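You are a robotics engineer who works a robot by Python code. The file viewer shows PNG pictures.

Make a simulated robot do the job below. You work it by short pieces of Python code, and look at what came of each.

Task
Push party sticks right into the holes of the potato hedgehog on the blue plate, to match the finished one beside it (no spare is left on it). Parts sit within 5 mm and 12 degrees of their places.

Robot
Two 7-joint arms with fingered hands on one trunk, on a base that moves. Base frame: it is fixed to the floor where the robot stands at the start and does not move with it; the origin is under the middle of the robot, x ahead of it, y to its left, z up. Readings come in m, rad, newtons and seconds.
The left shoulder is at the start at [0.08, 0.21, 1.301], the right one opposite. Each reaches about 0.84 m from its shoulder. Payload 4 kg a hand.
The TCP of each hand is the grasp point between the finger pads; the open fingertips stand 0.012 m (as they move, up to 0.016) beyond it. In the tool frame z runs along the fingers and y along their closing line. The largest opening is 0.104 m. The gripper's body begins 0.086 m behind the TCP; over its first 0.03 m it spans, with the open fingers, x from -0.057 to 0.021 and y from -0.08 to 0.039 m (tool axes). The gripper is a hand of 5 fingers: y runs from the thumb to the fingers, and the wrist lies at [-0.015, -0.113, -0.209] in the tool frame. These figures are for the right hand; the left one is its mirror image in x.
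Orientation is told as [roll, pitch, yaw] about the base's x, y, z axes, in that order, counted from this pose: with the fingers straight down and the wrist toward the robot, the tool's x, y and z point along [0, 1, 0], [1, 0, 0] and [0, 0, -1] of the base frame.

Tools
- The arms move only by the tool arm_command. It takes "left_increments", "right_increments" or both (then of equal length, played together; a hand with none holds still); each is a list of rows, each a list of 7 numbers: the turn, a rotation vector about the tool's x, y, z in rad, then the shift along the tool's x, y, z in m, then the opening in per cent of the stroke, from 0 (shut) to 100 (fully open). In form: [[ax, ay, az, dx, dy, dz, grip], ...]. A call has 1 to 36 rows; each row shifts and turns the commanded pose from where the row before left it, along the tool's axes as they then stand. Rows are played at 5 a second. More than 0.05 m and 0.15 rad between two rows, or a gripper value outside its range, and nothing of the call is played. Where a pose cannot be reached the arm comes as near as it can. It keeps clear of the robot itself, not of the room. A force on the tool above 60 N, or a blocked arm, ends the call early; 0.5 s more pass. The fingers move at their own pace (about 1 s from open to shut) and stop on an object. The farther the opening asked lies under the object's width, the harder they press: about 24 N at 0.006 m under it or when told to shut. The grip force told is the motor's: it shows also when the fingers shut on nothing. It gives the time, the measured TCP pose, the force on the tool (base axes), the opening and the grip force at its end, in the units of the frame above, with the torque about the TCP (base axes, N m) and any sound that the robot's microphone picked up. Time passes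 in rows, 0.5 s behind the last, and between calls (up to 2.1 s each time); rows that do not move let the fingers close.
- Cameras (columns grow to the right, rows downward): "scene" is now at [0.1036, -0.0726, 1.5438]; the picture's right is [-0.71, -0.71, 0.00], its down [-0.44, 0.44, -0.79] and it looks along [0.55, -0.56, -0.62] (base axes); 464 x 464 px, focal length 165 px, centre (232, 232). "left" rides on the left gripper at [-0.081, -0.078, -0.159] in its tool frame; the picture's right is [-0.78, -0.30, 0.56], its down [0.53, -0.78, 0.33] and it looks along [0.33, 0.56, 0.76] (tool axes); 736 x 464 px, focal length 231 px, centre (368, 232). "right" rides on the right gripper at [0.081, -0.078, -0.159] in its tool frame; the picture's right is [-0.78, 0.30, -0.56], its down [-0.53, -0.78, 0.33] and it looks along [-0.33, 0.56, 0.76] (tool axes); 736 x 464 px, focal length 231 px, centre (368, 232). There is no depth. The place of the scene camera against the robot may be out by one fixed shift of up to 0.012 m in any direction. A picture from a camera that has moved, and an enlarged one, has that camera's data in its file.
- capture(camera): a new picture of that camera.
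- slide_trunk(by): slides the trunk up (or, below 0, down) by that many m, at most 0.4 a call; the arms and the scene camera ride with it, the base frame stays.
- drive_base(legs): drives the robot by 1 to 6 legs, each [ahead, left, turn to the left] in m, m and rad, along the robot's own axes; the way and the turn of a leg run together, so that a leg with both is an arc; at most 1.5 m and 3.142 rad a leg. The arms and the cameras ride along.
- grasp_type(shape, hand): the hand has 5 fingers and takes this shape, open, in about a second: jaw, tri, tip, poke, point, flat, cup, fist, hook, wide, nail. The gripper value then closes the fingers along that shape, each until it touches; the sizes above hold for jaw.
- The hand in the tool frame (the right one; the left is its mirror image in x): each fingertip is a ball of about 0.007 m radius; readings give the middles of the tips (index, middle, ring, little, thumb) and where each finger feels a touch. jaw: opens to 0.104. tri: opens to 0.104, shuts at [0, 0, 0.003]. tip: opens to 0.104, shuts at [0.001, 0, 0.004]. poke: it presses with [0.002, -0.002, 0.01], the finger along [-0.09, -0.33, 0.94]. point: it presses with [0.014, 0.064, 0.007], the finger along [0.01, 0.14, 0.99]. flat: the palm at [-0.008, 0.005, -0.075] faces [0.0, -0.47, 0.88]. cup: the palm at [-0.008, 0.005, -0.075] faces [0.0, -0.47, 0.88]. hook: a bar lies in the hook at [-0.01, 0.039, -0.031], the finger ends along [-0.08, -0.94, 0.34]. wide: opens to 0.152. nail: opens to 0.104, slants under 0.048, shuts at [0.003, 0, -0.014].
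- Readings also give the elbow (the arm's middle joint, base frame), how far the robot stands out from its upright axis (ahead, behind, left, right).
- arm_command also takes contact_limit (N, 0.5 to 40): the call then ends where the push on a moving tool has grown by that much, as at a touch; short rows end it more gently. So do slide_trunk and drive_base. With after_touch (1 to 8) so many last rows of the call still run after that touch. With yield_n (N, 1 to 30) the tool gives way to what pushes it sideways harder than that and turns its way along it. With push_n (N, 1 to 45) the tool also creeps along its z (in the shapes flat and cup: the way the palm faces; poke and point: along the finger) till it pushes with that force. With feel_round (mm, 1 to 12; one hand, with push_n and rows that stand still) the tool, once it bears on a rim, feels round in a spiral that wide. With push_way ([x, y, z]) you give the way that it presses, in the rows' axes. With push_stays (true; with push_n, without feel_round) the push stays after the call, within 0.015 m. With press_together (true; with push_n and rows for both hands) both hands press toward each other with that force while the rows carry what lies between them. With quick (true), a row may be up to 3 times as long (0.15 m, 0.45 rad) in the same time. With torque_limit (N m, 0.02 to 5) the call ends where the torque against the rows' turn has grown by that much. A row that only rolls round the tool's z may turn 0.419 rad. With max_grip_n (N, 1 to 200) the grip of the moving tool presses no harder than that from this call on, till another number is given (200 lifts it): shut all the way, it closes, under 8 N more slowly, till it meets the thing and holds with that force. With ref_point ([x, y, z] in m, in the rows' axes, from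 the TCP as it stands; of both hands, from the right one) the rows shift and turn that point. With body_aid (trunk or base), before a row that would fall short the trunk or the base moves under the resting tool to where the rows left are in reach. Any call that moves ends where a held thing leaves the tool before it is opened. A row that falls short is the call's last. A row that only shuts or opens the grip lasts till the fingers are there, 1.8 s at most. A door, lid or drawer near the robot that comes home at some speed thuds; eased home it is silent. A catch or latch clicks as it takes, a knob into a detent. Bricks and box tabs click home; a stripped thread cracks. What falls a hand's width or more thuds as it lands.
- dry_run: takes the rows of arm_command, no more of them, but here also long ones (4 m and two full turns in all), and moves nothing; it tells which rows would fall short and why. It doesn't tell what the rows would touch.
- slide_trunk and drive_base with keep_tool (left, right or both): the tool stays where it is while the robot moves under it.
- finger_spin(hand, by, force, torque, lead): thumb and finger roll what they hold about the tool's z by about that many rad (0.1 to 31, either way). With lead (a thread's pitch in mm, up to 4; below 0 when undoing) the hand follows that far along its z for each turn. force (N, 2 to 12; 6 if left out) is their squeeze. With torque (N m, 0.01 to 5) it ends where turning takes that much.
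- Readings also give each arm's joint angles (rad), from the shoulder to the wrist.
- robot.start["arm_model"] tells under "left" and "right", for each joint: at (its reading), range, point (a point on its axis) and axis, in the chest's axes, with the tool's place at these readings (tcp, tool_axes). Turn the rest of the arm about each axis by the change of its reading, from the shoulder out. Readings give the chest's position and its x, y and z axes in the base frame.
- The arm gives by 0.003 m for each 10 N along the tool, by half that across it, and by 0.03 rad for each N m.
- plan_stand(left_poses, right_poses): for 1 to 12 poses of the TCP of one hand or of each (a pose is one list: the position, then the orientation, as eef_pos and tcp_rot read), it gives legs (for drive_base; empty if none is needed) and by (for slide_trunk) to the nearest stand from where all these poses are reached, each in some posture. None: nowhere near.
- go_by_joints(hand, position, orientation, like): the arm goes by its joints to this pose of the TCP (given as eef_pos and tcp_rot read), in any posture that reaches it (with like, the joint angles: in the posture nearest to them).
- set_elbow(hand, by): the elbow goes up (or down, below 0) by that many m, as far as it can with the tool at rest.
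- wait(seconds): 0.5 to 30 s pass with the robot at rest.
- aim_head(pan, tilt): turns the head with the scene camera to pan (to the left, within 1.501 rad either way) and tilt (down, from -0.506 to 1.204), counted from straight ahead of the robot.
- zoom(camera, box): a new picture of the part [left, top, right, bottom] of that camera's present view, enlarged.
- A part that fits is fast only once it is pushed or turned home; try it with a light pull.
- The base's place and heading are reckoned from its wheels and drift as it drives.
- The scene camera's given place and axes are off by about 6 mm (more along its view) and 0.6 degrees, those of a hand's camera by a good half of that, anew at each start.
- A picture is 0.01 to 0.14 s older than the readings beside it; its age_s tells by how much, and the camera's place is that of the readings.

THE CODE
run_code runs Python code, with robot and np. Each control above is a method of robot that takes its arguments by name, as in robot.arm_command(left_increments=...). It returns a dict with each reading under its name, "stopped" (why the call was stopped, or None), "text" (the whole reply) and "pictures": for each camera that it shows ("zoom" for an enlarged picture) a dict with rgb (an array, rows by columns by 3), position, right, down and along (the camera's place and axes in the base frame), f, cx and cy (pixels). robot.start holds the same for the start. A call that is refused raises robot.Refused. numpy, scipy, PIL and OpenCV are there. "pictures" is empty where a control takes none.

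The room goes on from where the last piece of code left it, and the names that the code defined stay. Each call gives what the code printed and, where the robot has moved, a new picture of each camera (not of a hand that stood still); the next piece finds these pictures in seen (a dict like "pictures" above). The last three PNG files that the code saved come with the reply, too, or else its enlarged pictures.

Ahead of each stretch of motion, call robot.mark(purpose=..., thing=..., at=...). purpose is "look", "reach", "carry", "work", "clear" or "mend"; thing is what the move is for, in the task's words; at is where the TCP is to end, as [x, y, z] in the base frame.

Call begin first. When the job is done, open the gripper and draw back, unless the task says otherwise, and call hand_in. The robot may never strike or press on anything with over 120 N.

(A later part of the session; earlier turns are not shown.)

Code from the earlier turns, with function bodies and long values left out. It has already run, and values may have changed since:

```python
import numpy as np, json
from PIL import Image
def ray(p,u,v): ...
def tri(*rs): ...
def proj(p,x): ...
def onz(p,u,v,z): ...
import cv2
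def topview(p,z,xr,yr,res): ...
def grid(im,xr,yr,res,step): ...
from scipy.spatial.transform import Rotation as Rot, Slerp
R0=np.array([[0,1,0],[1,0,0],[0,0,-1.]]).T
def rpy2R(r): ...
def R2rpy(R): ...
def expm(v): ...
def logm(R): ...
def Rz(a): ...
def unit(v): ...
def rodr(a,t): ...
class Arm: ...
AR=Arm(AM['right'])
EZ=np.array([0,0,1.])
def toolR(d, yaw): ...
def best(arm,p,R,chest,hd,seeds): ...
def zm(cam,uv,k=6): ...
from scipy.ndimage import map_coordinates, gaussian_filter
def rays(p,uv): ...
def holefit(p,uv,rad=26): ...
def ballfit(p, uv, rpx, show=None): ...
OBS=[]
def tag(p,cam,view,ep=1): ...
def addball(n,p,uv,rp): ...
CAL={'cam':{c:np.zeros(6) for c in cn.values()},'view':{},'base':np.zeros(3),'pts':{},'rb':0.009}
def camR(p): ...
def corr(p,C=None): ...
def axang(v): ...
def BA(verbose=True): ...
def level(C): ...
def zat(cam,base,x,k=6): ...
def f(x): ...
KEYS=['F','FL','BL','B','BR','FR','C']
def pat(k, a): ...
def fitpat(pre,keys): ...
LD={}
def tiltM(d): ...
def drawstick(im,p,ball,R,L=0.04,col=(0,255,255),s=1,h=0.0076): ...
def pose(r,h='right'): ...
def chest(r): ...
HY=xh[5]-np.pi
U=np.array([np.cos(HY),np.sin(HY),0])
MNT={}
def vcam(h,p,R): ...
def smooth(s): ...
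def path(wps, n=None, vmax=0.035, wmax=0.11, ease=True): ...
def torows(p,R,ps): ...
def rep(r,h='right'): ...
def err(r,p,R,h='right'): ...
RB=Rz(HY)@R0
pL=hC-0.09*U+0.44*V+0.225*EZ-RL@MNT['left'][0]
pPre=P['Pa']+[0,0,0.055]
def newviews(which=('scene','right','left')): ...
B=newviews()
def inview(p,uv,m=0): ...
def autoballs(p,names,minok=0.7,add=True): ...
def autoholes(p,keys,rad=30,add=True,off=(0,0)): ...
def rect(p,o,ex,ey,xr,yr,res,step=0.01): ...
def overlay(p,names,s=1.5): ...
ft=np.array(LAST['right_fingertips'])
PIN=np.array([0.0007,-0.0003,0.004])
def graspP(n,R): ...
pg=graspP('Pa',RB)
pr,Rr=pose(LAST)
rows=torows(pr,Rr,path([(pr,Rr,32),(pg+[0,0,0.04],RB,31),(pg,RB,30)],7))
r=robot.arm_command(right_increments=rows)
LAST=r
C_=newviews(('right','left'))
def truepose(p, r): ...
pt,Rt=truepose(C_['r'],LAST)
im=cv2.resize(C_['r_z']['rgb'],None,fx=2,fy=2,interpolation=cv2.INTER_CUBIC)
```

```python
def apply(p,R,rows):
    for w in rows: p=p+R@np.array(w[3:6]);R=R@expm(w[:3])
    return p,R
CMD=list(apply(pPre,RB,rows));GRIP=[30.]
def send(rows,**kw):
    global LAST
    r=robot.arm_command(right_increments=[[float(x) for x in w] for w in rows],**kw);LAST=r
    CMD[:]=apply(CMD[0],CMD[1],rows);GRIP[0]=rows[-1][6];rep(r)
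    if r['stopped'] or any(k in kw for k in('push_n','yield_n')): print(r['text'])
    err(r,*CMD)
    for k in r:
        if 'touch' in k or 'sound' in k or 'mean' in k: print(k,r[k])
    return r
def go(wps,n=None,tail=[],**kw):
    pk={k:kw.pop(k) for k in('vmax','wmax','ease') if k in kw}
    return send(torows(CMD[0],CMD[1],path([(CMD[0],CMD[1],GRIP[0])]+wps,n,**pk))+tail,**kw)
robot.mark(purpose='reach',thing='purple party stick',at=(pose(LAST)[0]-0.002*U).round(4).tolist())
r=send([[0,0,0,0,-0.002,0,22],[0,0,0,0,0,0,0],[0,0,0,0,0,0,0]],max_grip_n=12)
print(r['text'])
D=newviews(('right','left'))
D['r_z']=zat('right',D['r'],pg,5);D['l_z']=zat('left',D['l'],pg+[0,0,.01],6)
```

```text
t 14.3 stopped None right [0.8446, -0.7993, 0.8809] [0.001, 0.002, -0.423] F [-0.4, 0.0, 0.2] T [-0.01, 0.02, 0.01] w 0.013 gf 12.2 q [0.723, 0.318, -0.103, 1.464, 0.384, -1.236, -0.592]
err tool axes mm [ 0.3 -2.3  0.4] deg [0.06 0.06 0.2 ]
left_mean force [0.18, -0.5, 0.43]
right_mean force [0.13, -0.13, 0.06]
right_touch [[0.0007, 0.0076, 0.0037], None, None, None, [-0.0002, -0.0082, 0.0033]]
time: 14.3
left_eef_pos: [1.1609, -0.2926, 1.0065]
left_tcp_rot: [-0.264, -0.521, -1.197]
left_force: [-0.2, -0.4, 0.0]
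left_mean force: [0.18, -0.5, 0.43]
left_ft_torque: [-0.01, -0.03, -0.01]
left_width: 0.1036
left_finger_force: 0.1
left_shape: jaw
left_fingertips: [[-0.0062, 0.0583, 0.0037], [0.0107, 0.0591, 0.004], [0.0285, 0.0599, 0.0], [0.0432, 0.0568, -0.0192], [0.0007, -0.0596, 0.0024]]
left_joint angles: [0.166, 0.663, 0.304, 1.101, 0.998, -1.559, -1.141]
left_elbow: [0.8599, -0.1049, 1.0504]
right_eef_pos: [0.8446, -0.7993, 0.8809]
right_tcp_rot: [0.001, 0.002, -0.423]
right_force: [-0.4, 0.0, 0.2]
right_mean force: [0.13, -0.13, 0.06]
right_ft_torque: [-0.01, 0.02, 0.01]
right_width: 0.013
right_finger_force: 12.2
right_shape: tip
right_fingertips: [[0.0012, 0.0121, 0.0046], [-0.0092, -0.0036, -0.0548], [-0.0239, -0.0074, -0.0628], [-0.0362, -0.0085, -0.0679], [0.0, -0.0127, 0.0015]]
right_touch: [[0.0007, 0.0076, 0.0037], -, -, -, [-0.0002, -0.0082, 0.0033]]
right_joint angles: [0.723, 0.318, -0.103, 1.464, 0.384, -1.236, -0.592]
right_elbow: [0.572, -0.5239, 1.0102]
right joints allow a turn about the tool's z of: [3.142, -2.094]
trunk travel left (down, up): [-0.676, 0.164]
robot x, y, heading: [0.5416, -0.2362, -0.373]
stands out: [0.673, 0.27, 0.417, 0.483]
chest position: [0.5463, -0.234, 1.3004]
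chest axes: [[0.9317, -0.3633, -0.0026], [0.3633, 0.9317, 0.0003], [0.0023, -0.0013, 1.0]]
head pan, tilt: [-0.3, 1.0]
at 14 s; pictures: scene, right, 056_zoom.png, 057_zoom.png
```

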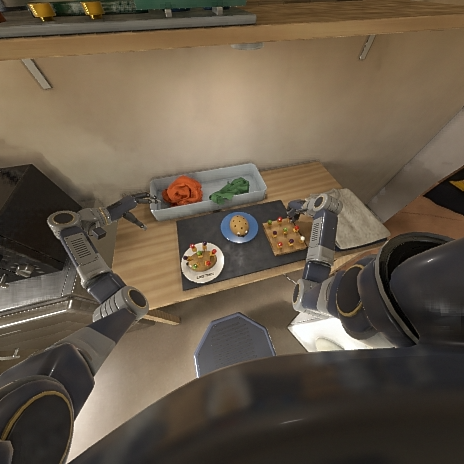

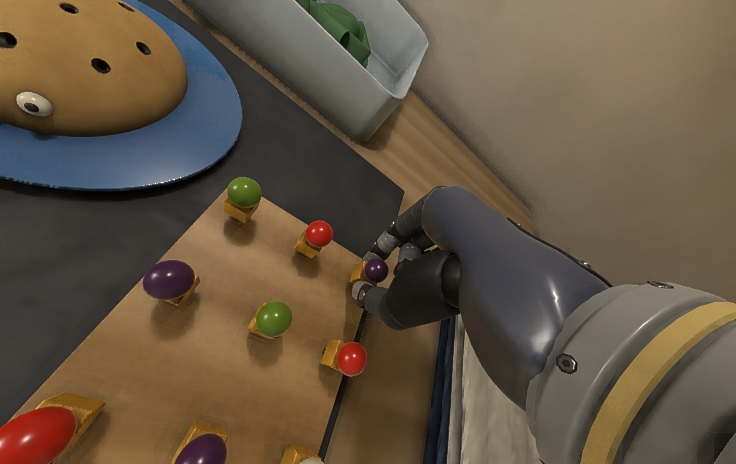

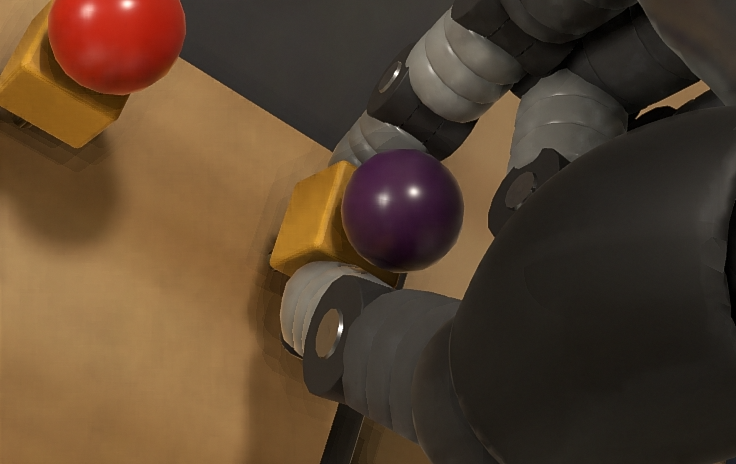

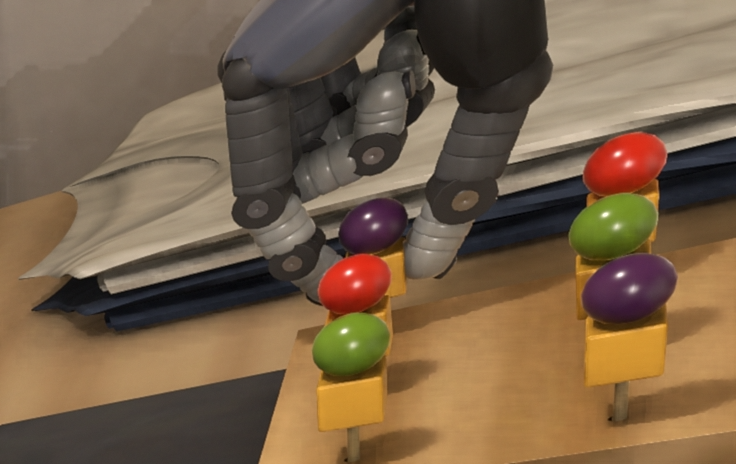

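```python
P=CAL['pts']
xh=fitpat('h',KEYS);xm=fitpat('m',KEYS)
HY=xh[5]-np.pi;U=np.array([np.cos(HY),np.sin(HY),0]);V=np.array([-np.sin(HY),np.cos(HY),0])
Lb=xm[2]-xh[2];print('ball over hole',Lb)
for k in KEYS:
    d=pat(k,xm[6:])+[0,0,Lb]-pat(k,xh[6:]);LD[k]=unit(d);print(k,np.linalg.norm(d),np.degrees(np.arccos(LD[k][2])),np.degrees(np.arctan2(d[1],d[0])))
def hdir(k): return Rz(xh[5])@LD[k]
def insR(k,yaw=0): return tiltM(hdir(k))@Rz(HY+yaw)@R0
cp,cR=chest(LAST);qn=np.array(LAST['right_joint angles'])
uvz=lambda x:np.array([(x-P['hC'])@U,(x-P['hC'])@V,x[2]]).round(3)
for k in KEYS:
    R=insR(k)
    for st in(0.028,0.085):
        p=P['h'+k]+hdir(k)*st;q,e=AR.ik(cR.T@(p-cp),cR.T@R,qn);_,_,J,_=AR.fk(q,True)
        cam=p+R@MNT['right'][0]
        print(k,st,'cam',uvz(cam),'wrist',uvz(cp+cR@J[5]),'elbow',uvz(cp+cR@J[3]),'cam-ref %.3f'%min(np.linalg.norm(cam-P['m'+j]) for j in KEYS),'e %.4f'%e,q.round(2),AR.margin(q).min().round(2))
print('left tcp',uvz(pL),'left cam',uvz(D['l']['position']))
```

```text
h [ 0.9821 -0.6011  0.885  -0.0061  0.0054  2.7229  0.0351 -0.0071  0.0153  0.0254 -0.0083] 0.00010685466275883737
m [ 0.9402 -0.3601  0.9257 -0.0041 -0.0011  1.1513  0.058  -0.0148  0.0258  0.0446 -0.0152] 0.00032647543869235296
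ball over hole 0.04077066102620297
F 0.04028021319217037 34.60150221431262 0.0
FL 0.040335010237518426 32.79074324710657 61.09904580605581
BL 0.040335010237518426 32.79074324710657 118.90095419394419
B 0.04028021319217037 34.60150221431262 180.0
BR 0.040335010237518426 32.79074324710657 -118.90095419394419
FR 0.040335010237518426 32.79074324710657 -61.09904580605581
C 0.04077066102620297 0.0 0.0
F 0.028 cam [-0.206  0.081  0.986] wrist [-0.263 -0.015  1.009] elbow [-0.563  0.008  1.023] cam-ref 0.120 e 0.0000 [ 0.62 -0.34 -0.51  1.75  0.13 -0.22 -0.31] 0.81
F 0.085 cam [-0.238  0.081  1.033] wrist [-0.296 -0.015  1.056] elbow [-0.593  0.023  1.04 ] cam-ref 0.166 e 0.0000 [ 0.59 -0.46 -0.47  1.98  0.14 -0.33 -0.36] 0.59
FL 0.028 cam [-0.146 -0.037  1.051] wrist [-0.186 -0.143  1.039] elbow [-0.467 -0.046  1.   ] cam-ref 0.230 e 0.0000 [ 0.52  0.04 -0.14  1.59  0.81 -0.93 -0.41] 0.97
FL 0.085 cam [-0.161 -0.064  1.099] wrist [-0.201 -0.17   1.087] elbow [-0.461 -0.048  1.   ] cam-ref 0.282 e 0.0001 [ 0.58  0.07 -0.1   1.73  0.8  -1.12 -0.36] 0.83
BL 0.028 cam [-0.007 -0.048  1.092] wrist [-0.033 -0.159  1.099] elbow [-0.322 -0.099  1.039] cam-ref 0.294 e 0.0000 [ 0.39  0.58 -0.15  1.13  0.6  -1.41 -0.05] 0.6
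BL 0.085 cam [ 0.008 -0.075  1.14 ] wrist [-0.018 -0.186  1.147] elbow [-0.296 -0.113  1.057] cam-ref 0.349 e 0.0000 [ 0.42  0.7  -0.11  1.11  0.6  -1.52 -0.05] 0.49
B 0.028 cam [0.075 0.081 1.076] wrist [ 0.076 -0.015  1.137] elbow [-0.221 -0.058  1.119] cam-ref 0.254 e 0.0000 [ 0.07  0.99 -0.28  0.6   0.23 -1.53  0.13] 0.48
B 0.085 cam [0.108 0.081 1.123] wrist [ 0.109 -0.015  1.184] elbow [-0.189 -0.05   1.169] cam-ref 0.307 e 0.0000 [ 0.04  1.18 -0.26  0.38  0.23 -1.51  0.1 ] 0.35
BR 0.028 cam [-0.018  0.19   1.015] wrist [-0.031  0.132  1.113] elbow [-0.279 -0.03   1.061] cam-ref 0.129 e 0.0000 [-0.1   0.71 -0.49  1.04 -0.27 -1.57  0.36] 0.44
BR 0.085 cam [-0.003  0.217  1.063] wrist [-0.016  0.159  1.161] elbow [-0.251 -0.013  1.087] cam-ref 0.176 e 0.0000 [-0.16  0.84 -0.48  0.99 -0.23 -1.66  0.36] 0.35
FR 0.028 cam [-0.135  0.179  0.974] wrist [-0.188  0.117  1.053] elbow [-0.425 -0.06   1.002] cam-ref 0.053 e 0.0000 [ 0.08  0.17 -0.67  1.54 -0.82 -1.18  0.6 ] 0.82
FR 0.085 cam [-0.15   0.206  1.021] wrist [-0.202  0.144  1.101] elbow [-0.404 -0.058  1.005] cam-ref 0.097 e 0.0000 [ 0.01  0.24 -0.72  1.65 -0.78 -1.39  0.56] 0.62
C 0.028 cam [-0.08   0.081  1.071] wrist [-0.113 -0.015  1.122] elbow [-0.387 -0.069  1.01 ] cam-ref 0.181 e 0.0001 [ 0.25  0.32 -0.37  1.59  0.   -1.25  0.19] 0.75
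C 0.085 cam [-0.08   0.081  1.128] wrist [-0.113 -0.015  1.179] elbow [-0.36  -0.074  1.018] cam-ref 0.233 e 0.0000 [ 0.25  0.41 -0.37  1.69  0.03 -1.44  0.2 ] 0.57
left tcp [0.039 0.355 1.006] left cam [-0.1    0.437  1.117]
at 14 s; pictures: none, as the robot has not moved
```

```python
def carry_rows(k,R,p_end,lift=0.045,ztop=0.985,extra=0.035):
    p0,Rr=CMD;d=-R[:,2]
    up=[(p0+[0,0,z],Rr,0) for z in(0.004,0.013,0.027,0.047)]
    p1=np.r_[p0[:2],ztop-0.012];p3=p_end+d*extra
    mid=(p1+p3)/2;mid[2]=max(ztop+0.005,p3[2]+0.005)
    sl=Slerp([0,1],Rot.from_matrix([Rr,R]))
    ps=up+path([(up[-1][0],Rr,0),(p1,Rr,0),(mid,sl(0.5).as_matrix(),0),(p3,R,0),(p_end,R,0)],ease=False,vmax=0.026,wmax=0.1)
    # slow the last step
    a,b=ps[-2],ps[-1];ps=ps[:-1]+[(a[0]+(b[0]-a[0])*0.6,b[1],0),b]
    return torows(p0,Rr,ps)
k='BR';Rk=insR(k);pk=P['h'+k]+hdir(k)*0.066
rows=carry_rows(k,Rk,pk);print(len(rows),np.abs(rows).max(0));print(robot.dry_run(right_increments=rows)['text'])
robot.mark(purpose='carry',thing='purple party stick',at=(P['h'+k]+hdir(k)*0.028).round(4).tolist())
r=send(rows)
E=newviews()
E['r_z']=zat('right',E['r'],P['h'+k]+hdir(k)*0.02,4);E['l_z']=zat('left',E['l'],P['h'+k]+hdir(k)*0.035,6);E['s_z']=zat('scene',E['s'],P['h'+k]+hdir(k)*0.02,8)
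```

```text
21 [0.0215 0.0392 0.     0.0312 0.0083 0.0311 0.    ]
every row is in reach
right fingertips at the last pose, as now bent (base frame): [[1.043, -0.567, 0.926], [1.053, -0.549, 0.984], [1.047, -0.557, 0.999], [1.046, -0.565, 1.009], [1.022, -0.556, 0.934]]
t 19.5 stopped None right [1.0345, -0.5606, 0.9321] [-0.513, 0.258, -0.492] F [-0.5, -0.2, -0.3] T [0.01, 0.01, 0.01] w 0.0116 gf 12.2 q [-0.12, 0.789, -0.522, 1.033, -0.23, -1.646, 0.382]
err tool axes mm [ 1.3 -1.3 -0.6] deg [-0.25  0.08  0.35]
right_touch [[0.0006, 0.0079, 0.0036], None, None, None, [0.0005, -0.008, 0.003]]
at 20 s; pictures: scene, right, 064_zoom.png, 065_zoom.png, 066_zoom.png
```

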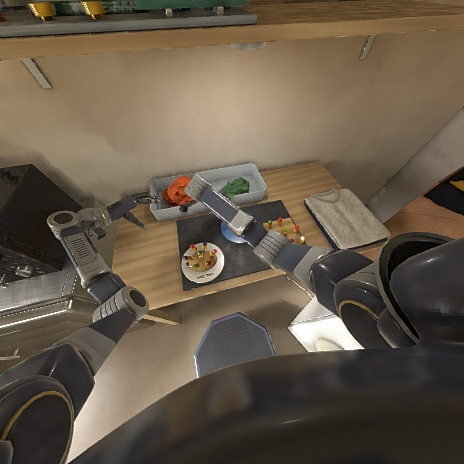

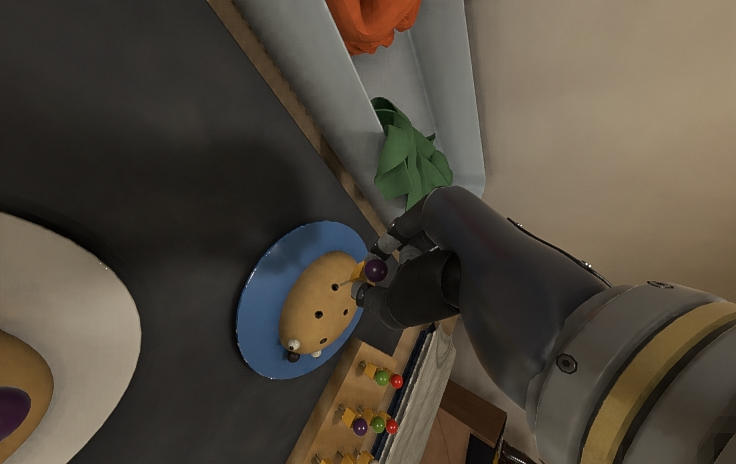

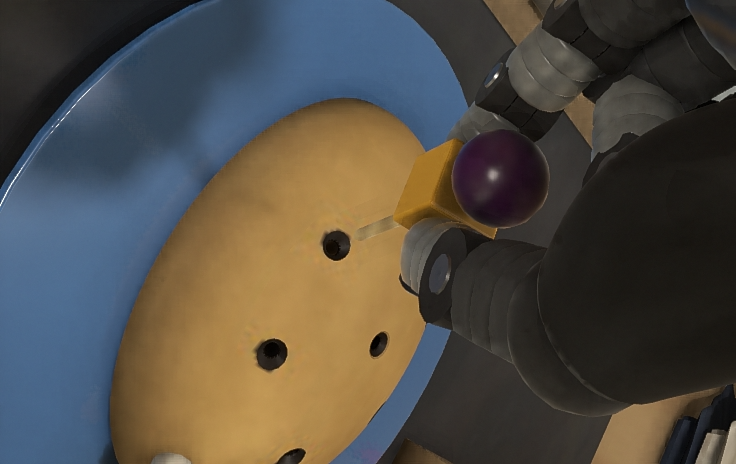

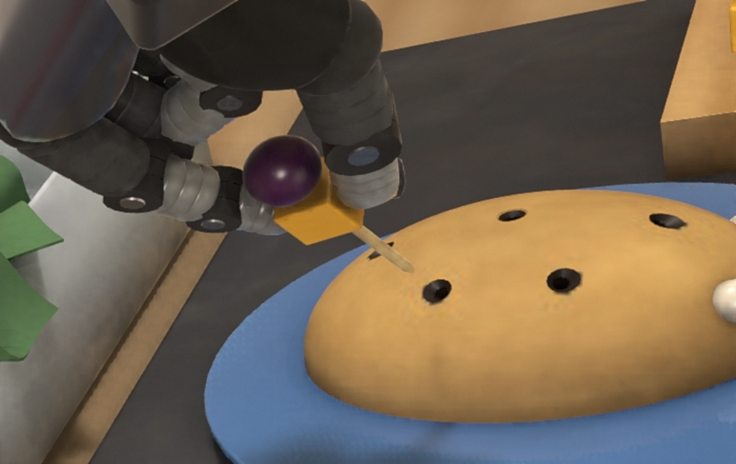

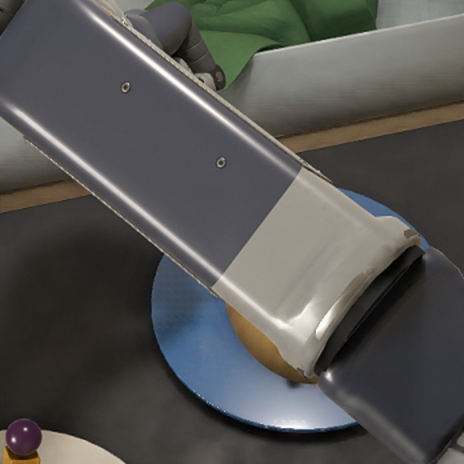

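```python
E['r_z6']=zat('right',E['r'],P['h'+k]+hdir(k)*0.02,6)
E['r_bd']=zat('right',E['r'],P['Pb'],4)
autoholes(E['r_z'],['BR','FR','C'],26);autoholes(E['l_z'],['BR','FR','C','F'],30);autoballs(E['r_bd'],['Ga','Pb','Gb','Ra'])
def crop(p,uv,w=90,s=5,gain=1.3):
    u,v=int(uv[0]),int(uv[1]);im=Image.fromarray(p['rgb']).crop((u-w,v-w,u+w,v+w)).resize((2*w*s,2*w*s),Image.BICUBIC)
    im=np.clip(np.array(im)*gain,0,255).astype(np.uint8)
    for i in range(0,2*w):
        if (u-w+i)%10==0: cv2.line(im,(i*s,0),(i*s,8),(0,255,255),1);(u-w+i)%20==0 and cv2.putText(im,str(u-w+i),(i*s-10,20),0,.4,(0,255,255),1)
        if (v-w+i)%10==0: cv2.line(im,(0,i*s),(8,i*s),(0,255,255),1);(v-w+i)%20==0 and cv2.putText(im,str(v-w+i),(10,i*s+4),0,.4,(0,255,255),1)
    return im,(u-w,v-w,s)
x=P['h'+k]+hdir(k)*0.015
a,oa=crop(E['r_z6'],proj(corr(E['r_z6']),x),70,5);b,ob=crop(E['l_z'],proj(corr(E['l_z']),x),70,5,1.1);print(oa,ob)
Image.fromarray(np.hstack([a,b])).save('tip.png')
print('left cam in tool',CMD[1].T@(E['l']['position']-CMD[0]))
```

```text
5r BR [336.1 244.9] [2.9 1.7] (28.9, 30.3)
5r FR [271.3 354.5] [3.  1.5] (30.4, 33.1)
5r C [378.9 344.6] [2.9 0.9] (15.1, 26.7)
5l BR [436.6 291.6] [1.7 3.6] (22.3, 30.4)
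5l FR [563.9 281. ] [1.5 3.9] (25.0, 34.5)
5l C [512.2 215.6] [1.3 3.7] (9.6, 26.8)
5l F [666.8 221.1] [0.9 4.1] (11.1, 33.0)
5r Ga [ 2.4 -0.1] r 0.0092 ok 0.89 
5r Pb [2.8 0.8] r 0.0091 ok 0.92 
5r Gb [3.6 2.1] r 0.0093 ok 0.83 
5r Ra [2.8 1.8] r 0.0094 ok 0.92 
(283, 167, 5) (336, 195, 5)
left cam in tool [ 0.2561 -0.2013 -0.3011]
at 20 s; pictures: tip.png
```

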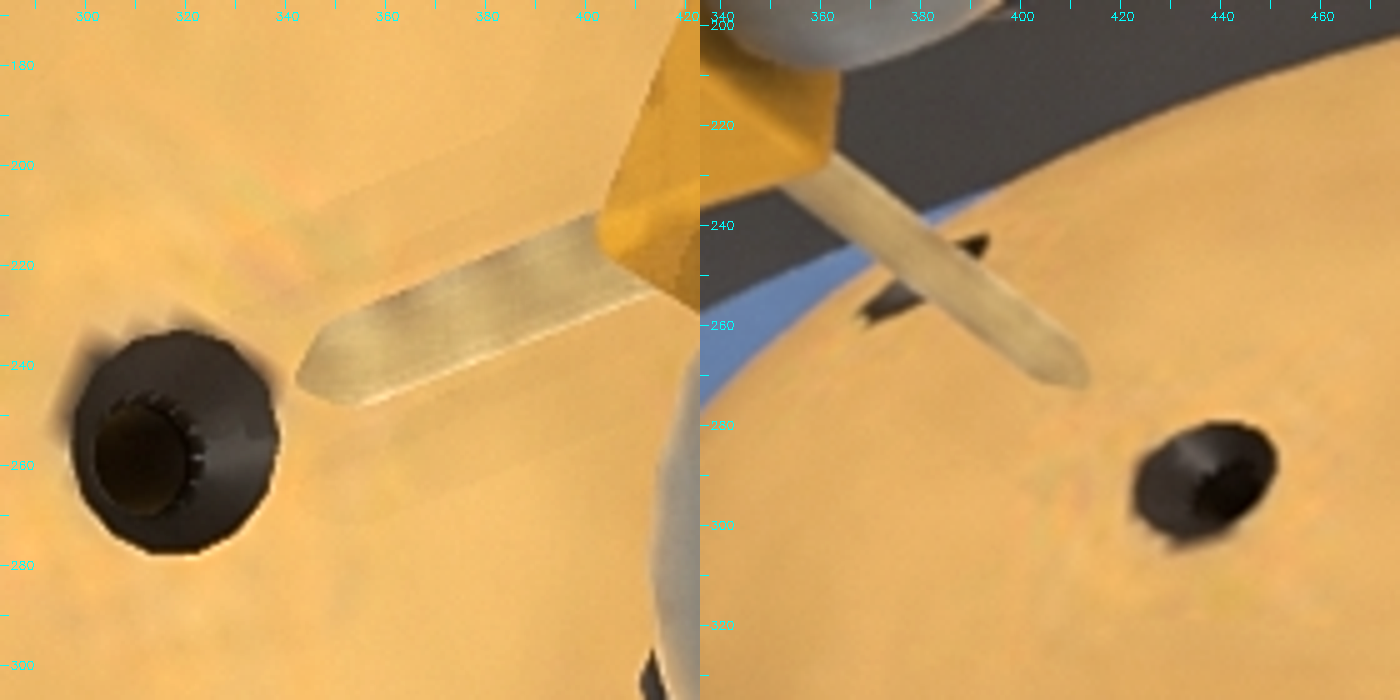

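```python
sd=BA(False);print(CAL['cam'],CAL['view']['5r'],CAL['view']['5l']);P=CAL['pts']
br=ballfit(E['r_z'],(501,178),48);bl=ballfit(E['l_z'],(283,171),33);print(br,bl)
ball,e1=tri(ray(corr(E['r_z']),*br[0]),ray(corr(E['l_z']),*bl[0]))
tip,e2=tri(ray(corr(E['r_z6']),341.7,242.5),ray(corr(E['l_z']),413.5,271.5))
pt,Rt=truepose(E['r'],LAST)
print('res',e1,e2,'len',np.linalg.norm(tip-ball),'r',np.sin(br[1])*np.linalg.norm(ball-corr(E['r'])['position']))
print('ball',Rt.T@(ball-pt)*1000,'tip',Rt.T@(tip-pt)*1000,'hole',Rt.T@(P['h'+k]-pt)*1000)
print('stick dir in tool deg',np.degrees(Rt.T@unit(tip-ball)),'hole dir',np.degrees(Rt.T@-hdir(k)))
print('true-cmd',CMD[1].T@(pt-CMD[0])*1000)
def fitcube(p,pts,ball,R,h=0.0078):
    return [np.round(proj(corr(p),ball+R@np.array([a*h,b*h,0.0165+c*h]))-uv,1) for (a,b,c),uv in pts]
im=cv2.resize(E['r_z6']['rgb'],None,fx=2,fy=2,interpolation=cv2.INTER_CUBIC)
Rs=Rt@tiltM(Rt.T@unit(tip-ball));drawstick(im,corr(E['r_z6']),ball,Rs@np.diag([1,-1,-1]),L=np.linalg.norm(tip-ball),s=2,h=.0079);Image.fromarray(im).save('o.png')
```

```text
{'scene': array([-0.0057,  0.0003,  0.0022,  0.0007, -0.0066,  0.0021]), 'right': array([-0.0015, -0.0003,  0.0036,  0.0016, -0.0042,  0.0027]), 'left': array([-0.0008, -0.0031,  0.0035,  0.0039, -0.0003, -0.0033])} [-0.0001 -0.     -0.0001  0.0003 -0.0007  0.0006] [-0.0001 -0.0002 -0.      0.0009 -0.0003 -0.0007]
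(array([499.1424, 178.0475]), np.float64(0.05130046117313998), 0.8) (array([281.6045, 171.924 ]), np.float64(0.02139746062786773), 0.7777777777777778)
res [0.0001, 0.0001] [0.0001, 0.0001] len 0.06116066264666861 r 0.009246053902586834
ball [  2.2381   0.132  -12.592 ] tip [ 1.697  -1.5686 48.5426] hole [-1.7056  1.1826 66.0902]
stick dir in tool deg [-0.507  -1.5931 57.2714] hole dir [-0.1347 -0.2514 57.2951]
true-cmd [ 1.5982 -1.328  -0.5022]
at 20 s; pictures: o.png
```

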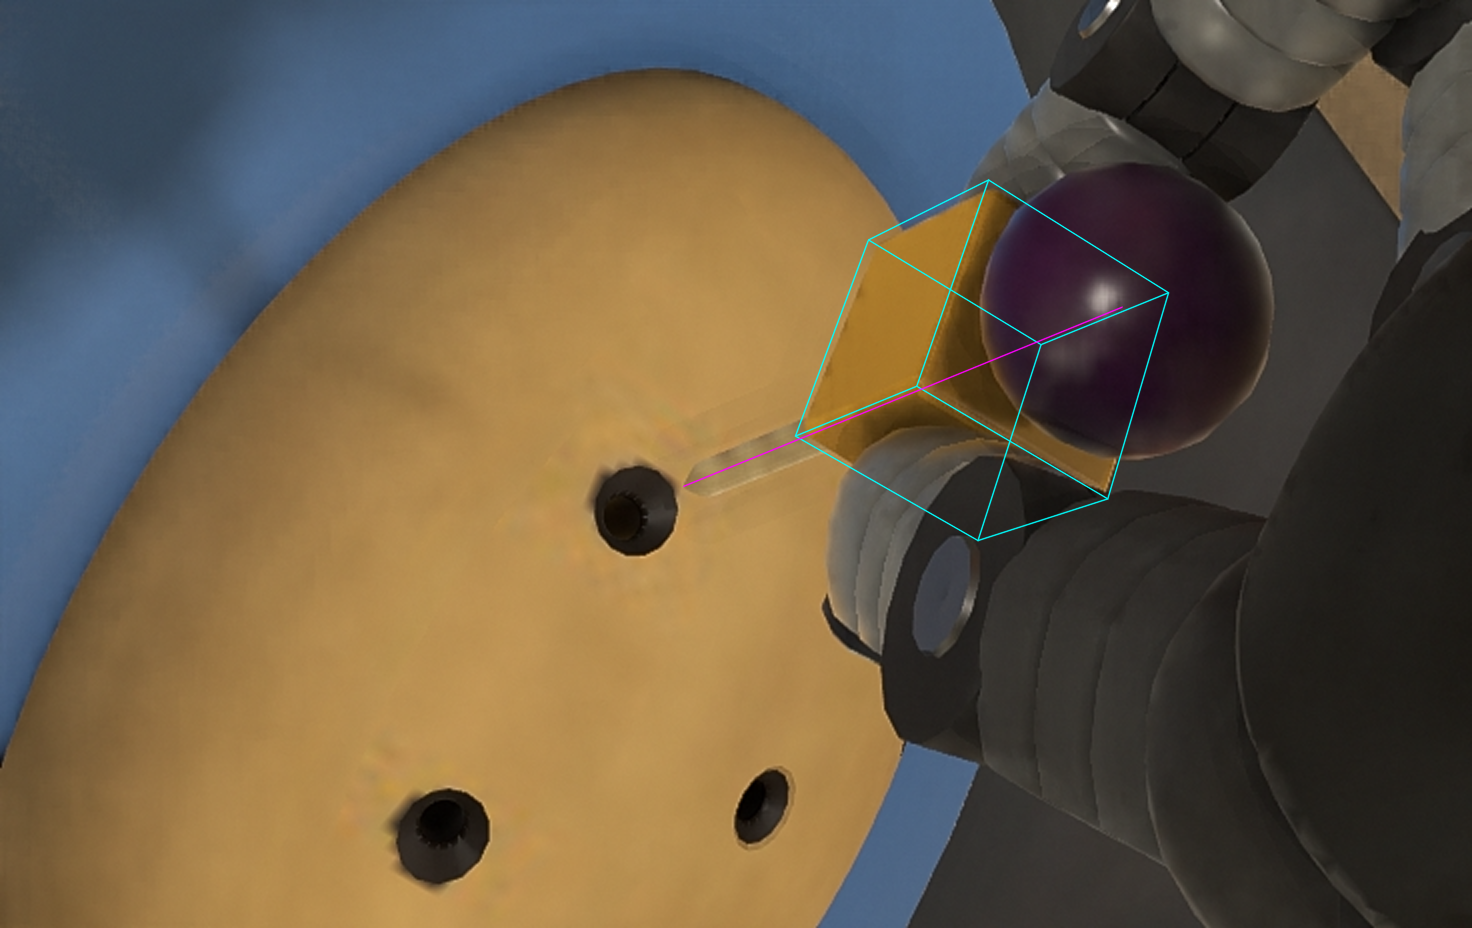

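```python
def align(tip,ball,hole,hd,stand,pt):
    # new commanded pose that puts the tip 'stand' above the hole along its axis
    s=unit(tip-ball);ax=np.cross(s,-hd);dR=expm(ax)
    pt2=hole+hd*stand-dR@(tip-pt)
    return CMD[0]+(pt2-pt),dR@CMD[1]
TIP_T=Rt.T@(tip-pt);BALL_T=Rt.T@(ball-pt)
p2,R2=align(tip,ball,P['h'+k],hdir(k),0.002,pt)
print(CMD[1].T@(p2-CMD[0])*1000)
r=go([(p2,R2,0)],4,tail=[[0]*7])
F=newviews(('right','left'))
x=P['h'+k]+hdir(k)*0.02
F['r_z6']=zat('right',F['r'],x,6);F['l_z']=zat('left',F['l'],x,6)
x=P['h'+k]+hdir(k)*0.005
a,oa=crop(F['r_z6'],proj(corr(F['r_z6']),x),70,5);b,ob=crop(F['l_z'],proj(corr(F['l_z']),x),70,5,1.1);print(oa,ob)
Image.fromarray(np.hstack([a,b])).save('tip.png')
```

```text
[-3.6873  1.6681 15.5376]
t 20.9 stopped None right [1.0271, -0.57, 0.9197] [-0.508, 0.242, -0.481] F [0.0, 0.8, 0.3] T [-0.01, 0.03, 0.01] w 0.0113 gf 11.8 q [-0.087, 0.742, -0.531, 1.072, -0.248, -1.609, 0.375]
err tool axes mm [ 0.9 -1.8  0.5] deg [-0.   -0.16  0.27]
right_touch [[0.0007, 0.0075, 0.0047], None, None, None, [0.0007, -0.0081, 0.0032]]
(252, 180, 5) (325, 184, 5)
at 21 s; pictures: scene, right, tip.png
```

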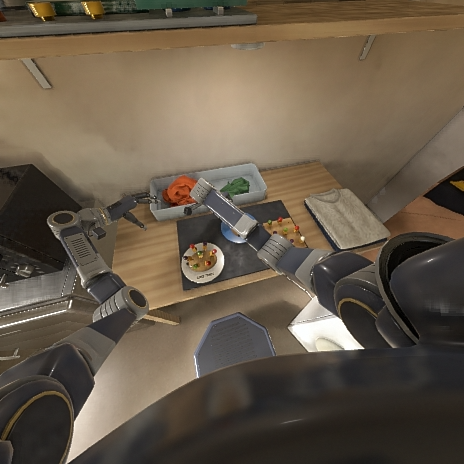

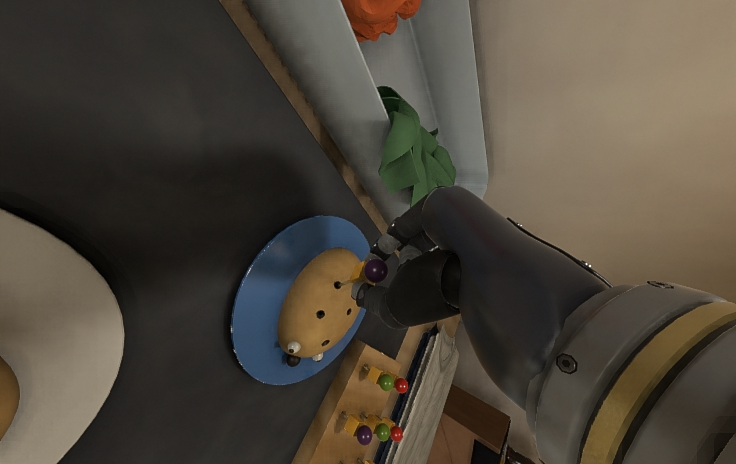

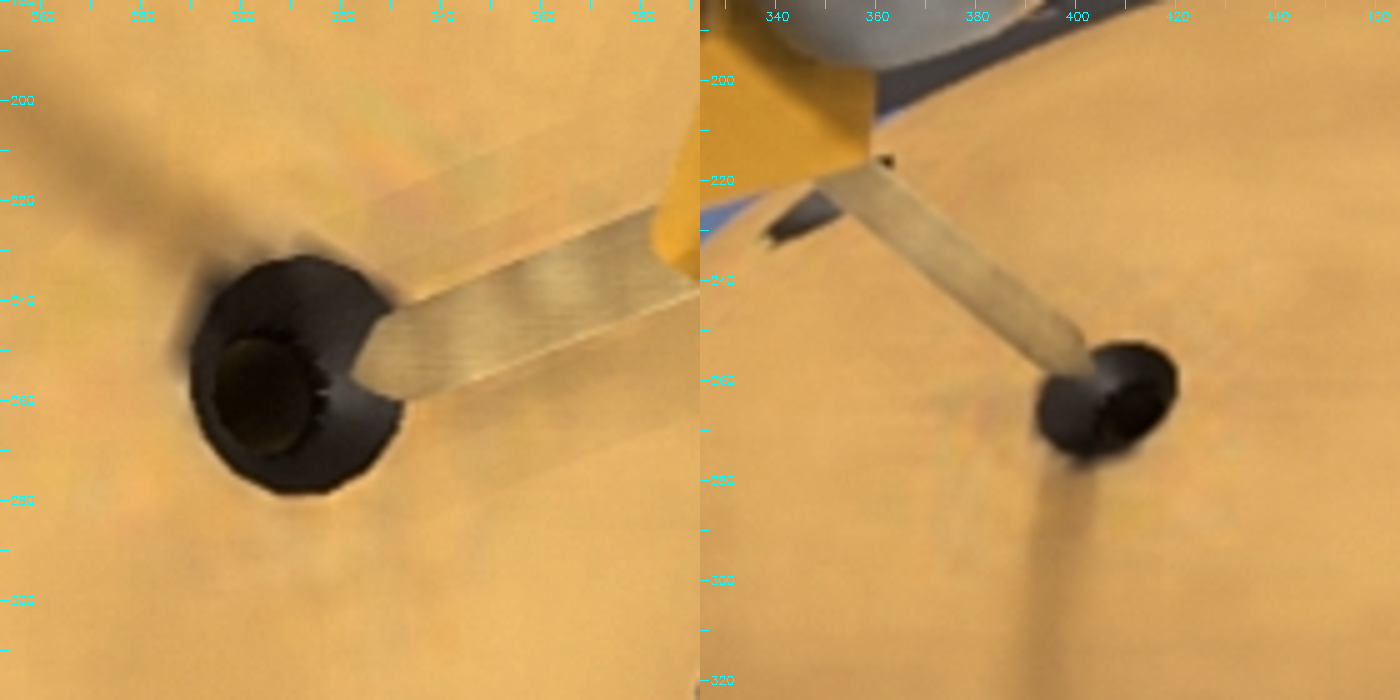

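```python
def reltri(prs,x0):
    # prs: (pic, uv of tip, uv of hole); x0 hole point -> tip point
    rs=[]
    for p,ut,uh in prs:
        c=corr(p);rs.append(ray(c,*(np.array(ut)-uh+proj(c,x0))))
    return tri(*rs)
hr=holefit(F['r_z6'],(305,255),36);hl=holefit(F['l_z'],(408,265),28);print(hr,hl)
tp,e=reltri([(F['r_z6'],(322.3,255.3),np.array([311.6,254.8])),(F['l_z'],(403.5,258.7),np.array([406.5,264]))],P['h'+k])
Rk=insR(k);off=Rk.T@(tp-P['h'+k]);print('tip rel hole mm',off*1000,e)
```

```text
(array([309.9706, 253.9041]), (43.5, 51.0)) (array([405.8168, 265.1035]), (22.5, 30.7))
tip rel hole mm [-1.315   0.3232 -1.1499] [0.0, 0.0]
at 21 s; pictures: none, as the robot has not moved
```

```python
robot.mark(purpose='work',thing='purple party stick',at=(P['h'+k]+hdir(k)*0.028).round(4).tolist())
d=-hdir(k);p0=CMD[0].copy();lat=-(Rk[:,0]*off[0]+Rk[:,1]*off[1])*0.7
P_IN0=pose(LAST)[0]
ps=[(p0+lat+d*z,CMD[1],0) for z in(0.002,0.005,0.008,0.011,0.014,0.017,0.020,0.0225)]
r=send(torows(CMD[0],CMD[1],ps),contact_limit=6)
print('went mm',Rk.T@(pose(r)[0]-P_IN0)*1000,'F in hole axes',Rk.T@np.array(r['right_force']))
G=newviews(('right','left'))
x=P['h'+k]+hdir(k)*0.015
G['r_z']=zat('right',G['r'],x,4);G['l_z']=zat('left',G['l'],x,6)
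```

```text
t 22.9 stopped None right [1.0175, -0.5754, 0.9022] [-0.508, 0.241, -0.481] F [0.9, 0.3, 0.3] T [0.03, -0.03, 0.0] w 0.0117 gf 12.1 q [-0.047, 0.696, -0.565, 1.087, -0.246, -1.574, 0.387]
err tool axes mm [ 1.  -2.7 -1.4] deg [-0.05 -0.16  0.3 ]
right_touch [[-0.0007, 0.0076, 0.0029], None, None, None, [-0.0003, -0.0073, 0.0035]]
went mm [ 0.9828 -1.154  20.6221] F in hole axes [ 0.3724  0.5525 -0.7389]
at 23 s; pictures: scene, right, 079_zoom.png, 080_zoom.png
```

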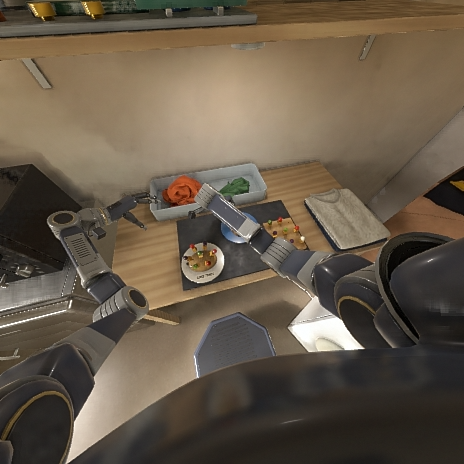

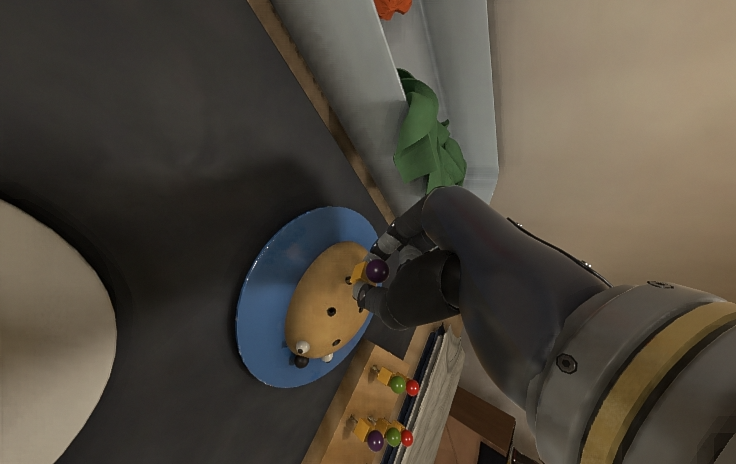

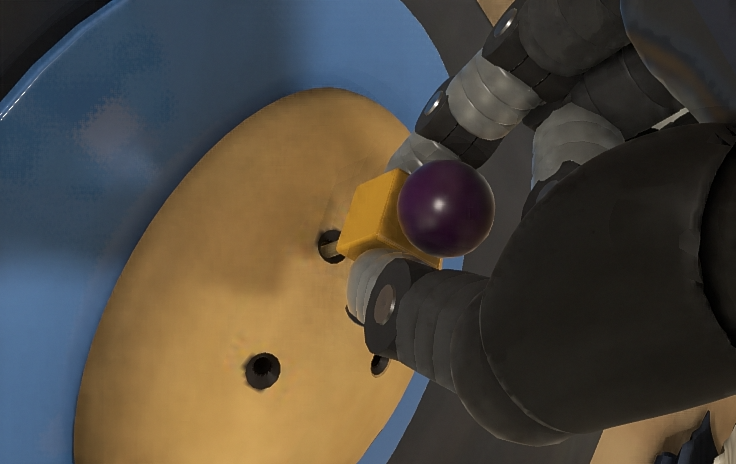

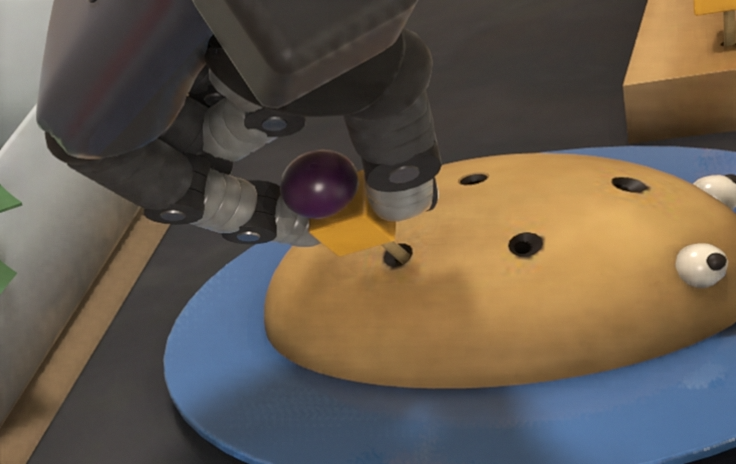

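```python
autoholes(G['l_z'],['FR','C','F'],30,add=False);autoholes(G['r_z'],['FR'],30,add=False)
G['r_bd']=zat('right',G['r'],P['Pb'],4)
autoballs(G['r_bd'],['Ga','Pb','Gb','Ra'],add=False)
br=ballfit(G['r_z'],(447,208),48);bl=ballfit(G['l_z'],(319,184),33);print(br,bl)
hr=holefit(G['r_z'],(262,371),30)[0];hl=holefit(G['l_z'],(526,244),30)[0]
ball,e=reltri([(G['r_z'],br[0],hr),(G['l_z'],bl[0],hl)],P['hFR'])
print('ball rel hole',Rk.T@(ball-P['h'+k])*1000,e)
print('ball px in hand cam before/after',proj(E['r'],E['r']['position']+rays(E['r_z'],(499.1,178.05))[0]),proj(G['r'],G['r']['position']+rays(G['r_z'],br[0])[0]))
```

```text
7l FR [525.9 245.2] [1.4 2.7] (25.1, 34.8)
7l C [473.5 179.4] [1.1 2.4] (9.9, 27.6)
7l F [629.6 185. ] [1.1 2.8] (11.2, 32.8)
7r FR [262.1 371.1] [-0.4 -1.5] (34.9, 38.3)
7r Ga [-0.2 -1.7] r 0.0093 ok 0.92 
7r Pb [-0.2 -1.9] r 0.0091 ok 0.94 
7r Gb [ 0.1 -0.8] r 0.0094 ok 0.93 
7r Ra [-0.9 -0.9] r 0.0094 ok 0.89 
(array([444.6385, 208.1372]), np.float64(0.05101930744029953), 0.7888888888888889) (array([318.9188, 185.4568]), np.float64(0.019737191905999475), 0.9)
ball rel hole [ -1.1433  -0.6193 -41.7339] [0.0001, 0.0001]
ball px in hand cam before/after [375.7831 270.5066] [377.1595 271.0269]
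at 23 s; pictures: 082_zoom.png
```

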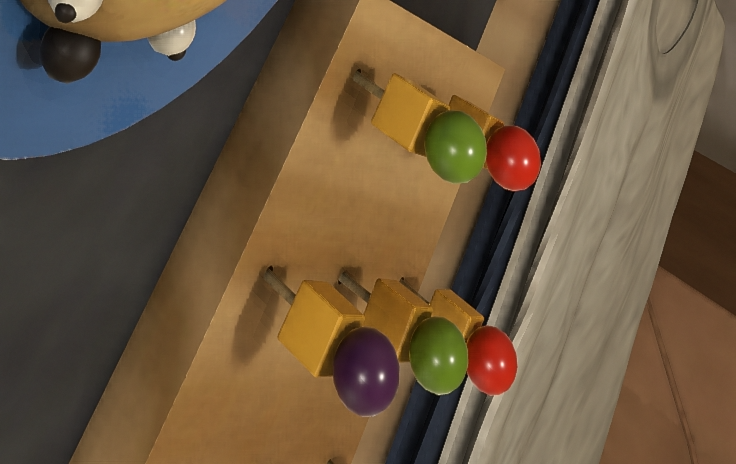

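```python
p0=CMD[0].copy();P_IN1=pose(LAST)[0]
ps=[(p0+d*z,CMD[1],0) for z in(0.001,0.002,0.003,0.004,0.005)]
r=send(torows(CMD[0],CMD[1],ps),contact_limit=6)
print('went mm',Rk.T@(pose(r)[0]-P_IN1)*1000,'F in hole axes',Rk.T@np.array(r['right_force']))
G=newviews(('right','left'))
x=P['h'+k]+hdir(k)*0.015
G['r_z']=zat('right',G['r'],x,4);G['l_z']=zat('left',G['l'],x,6)
def ballat(p,x):
    c=corr(p);dd=x-c['position'];dist=np.linalg.norm(dd);rp=p['f']*0.009/dist/(dd@c['along']/dist)
    b=ballfit(p,proj(c,x),rp);return ballfit(p,b[0],rp)
def holeat(p,kk,rad=30):
    uv=proj(corr(p),CAL['pts']['h'+kk]);im=p['rgb'].astype(float);g=gaussian_filter(im[...,0]-im[...,2],2);u,v=int(uv[0]),int(uv[1]);w=rad//2
    sub=g[max(v-w,0):v+w,max(u-w,0):u+w];j=np.unravel_index(sub.argmin(),sub.shape)
    q,e=holefit(p,(j[1]+max(u-w,0),j[0]+max(v-w,0)),rad);return q,q-uv,e
xb=P['h'+k]+hdir(k)*0.040
br=ballat(G['r_z'],xb);bl=ballat(G['l_z'],xb);hr=holeat(G['r_z'],'FR');hl=holeat(G['l_z'],'FR');print(br,bl,hr,hl)
ball,e=reltri([(G['r_z'],br[0],hr[0]),(G['l_z'],bl[0],hl[0])],P['hFR'])
print('ball rel hole',Rk.T@(ball-P['h'+k])*1000,e)
print('ball px in hand cam',proj(G['r'],G['r']['position']+rays(G['r_z'],br[0])[0]))
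```

```text
t 24.1 stopped None right [1.018, -0.5771, 0.9002] [-0.507, 0.241, -0.478] F [1.5, 3.4, 4.9] T [-0.01, 0.02, -0.01] w 0.0118 gf 12.3 q [-0.042, 0.691, -0.565, 1.087, -0.248, -1.566, 0.387]
err tool axes mm [ 0.7 -0.9 -4.3] deg [-0.14 -0.14  0.15]
right_touch [[-0.0003, 0.0082, 0.0036], None, None, None, [-0.0002, -0.008, 0.0027]]
went mm [-0.3141  1.7198  2.0208] F in hole axes [ 0.9399 -1.5447 -5.878 ]
(array([439.3784, 198.2336]), np.float64(0.05129890340251198), 0.8555555555555555) (array([309.8864, 189.2914]), np.float64(0.019635046549223916), 0.8444444444444444) (array([259.1602, 366.3319]), array([-3.2188, -5.4365]), (35.2, 38.7)) (array([515.7791, 244.4484]), array([-6.5162, -1.1435]), (25.3, 34.3))
ball rel hole [ -0.4287   0.0037 -41.066 ] [0.0002, 0.0002]
ball px in hand cam [377.8286 270.5541]
at 24 s; pictures: scene, 086_zoom.png, 087_zoom.png
```

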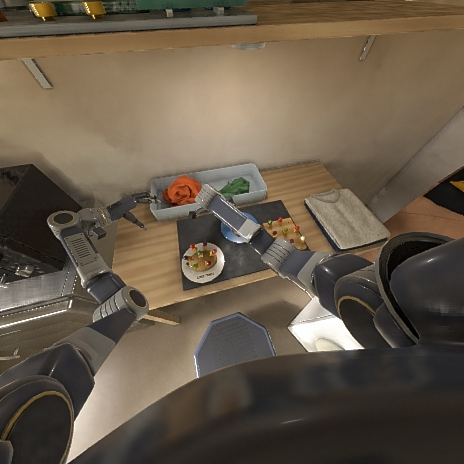

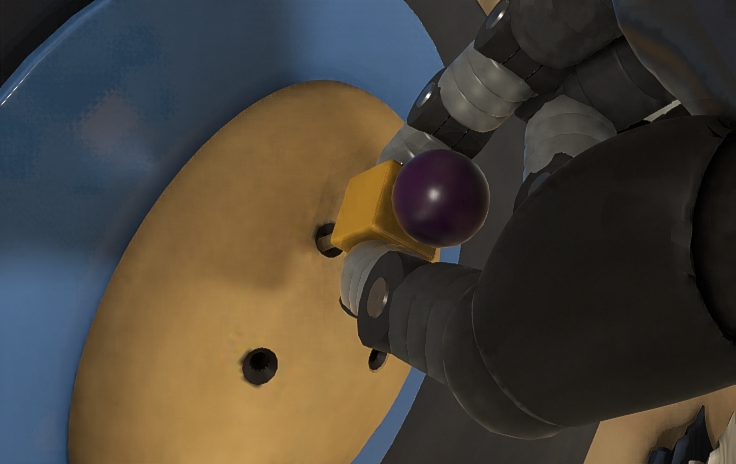

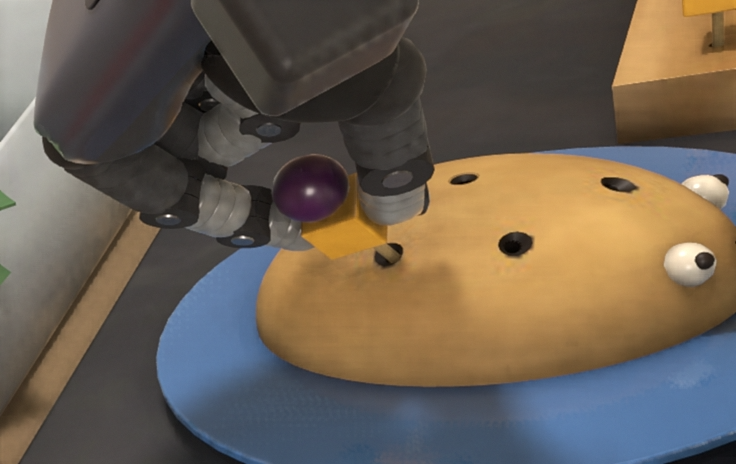

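```python
def measure(k,refk='FR',show=True):
    G=newviews(('right','left'));P=CAL['pts']
    x=P['h'+k]+hdir(k)*0.015
    G['l_z']=zat('left',G['l'],x,6);G['r_z']=zat('right',G['r'],x,4)
    xb=P['h'+k]+hdir(k)*0.040
    br=ballat(G['r_z'],xb);bl=ballat(G['l_z'],xb);hr=holeat(G['r_z'],refk);hl=holeat(G['l_z'],refk)
    ball,e=reltri([(G['r_z'],br[0],hr[0]),(G['l_z'],bl[0],hl[0])],P['h'+refk])
    print('ball rel hole',(insR(k).T@(ball-P['h'+k])*1000).round(2),e,'ok',round(br[2],2),round(bl[2],2),'ref hole shifts',hr[1].round(1),hl[1].round(1),'ball px',proj(G['r'],G['r']['position']+rays(G['r_z'],br[0])[0]).round(2))
    return G
p0=CMD[0].copy();P_IN1=pose(LAST)[0]
ps=[(p0+d*z,CMD[1],0) for z in(0.001,0.002,0.003,0.003,0.003)]
r=send(torows(CMD[0],CMD[1],ps),contact_limit=8)
print('went mm',Rk.T@(pose(r)[0]-P_IN1)*1000,'F in hole axes',Rk.T@np.array(r.get('right_mean force',r['right_force'])))
G=measure(k)
```

```text
t 25.3 stopped None right [1.0178, -0.5773, 0.8997] [-0.507, 0.235, -0.477] F [4.1, 3.0, 7.9] T [0.01, 0.02, -0.02] w 0.0124 gf 11.5 q [-0.04, 0.688, -0.565, 1.091, -0.251, -1.56, 0.387]
err tool axes mm [ 0.7 -0.8 -6.7] deg [-0.46 -0.16  0.27]
left_mean force [-0.19, 0.14, 0.18]
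right_mean force [3.9, 3.14, 8.09]
right_touch [[-0.0003, 0.0078, 0.0036], None, None, None, [-0.0002, -0.0075, 0.0027]]
went mm [0.0121 0.051  0.5721] F in hole axes [-0.0793 -0.2166 -9.5113]
ball rel hole [ -0.95   0.53 -40.12] [0.0, 0.0] ok 0.81 0.89 ref hole shifts [3.1 3.4] [-6.2 -1.2] ball px [378.29 270.24]
at 25 s; pictures: scene, 092_zoom.png, 093_zoom.png
```

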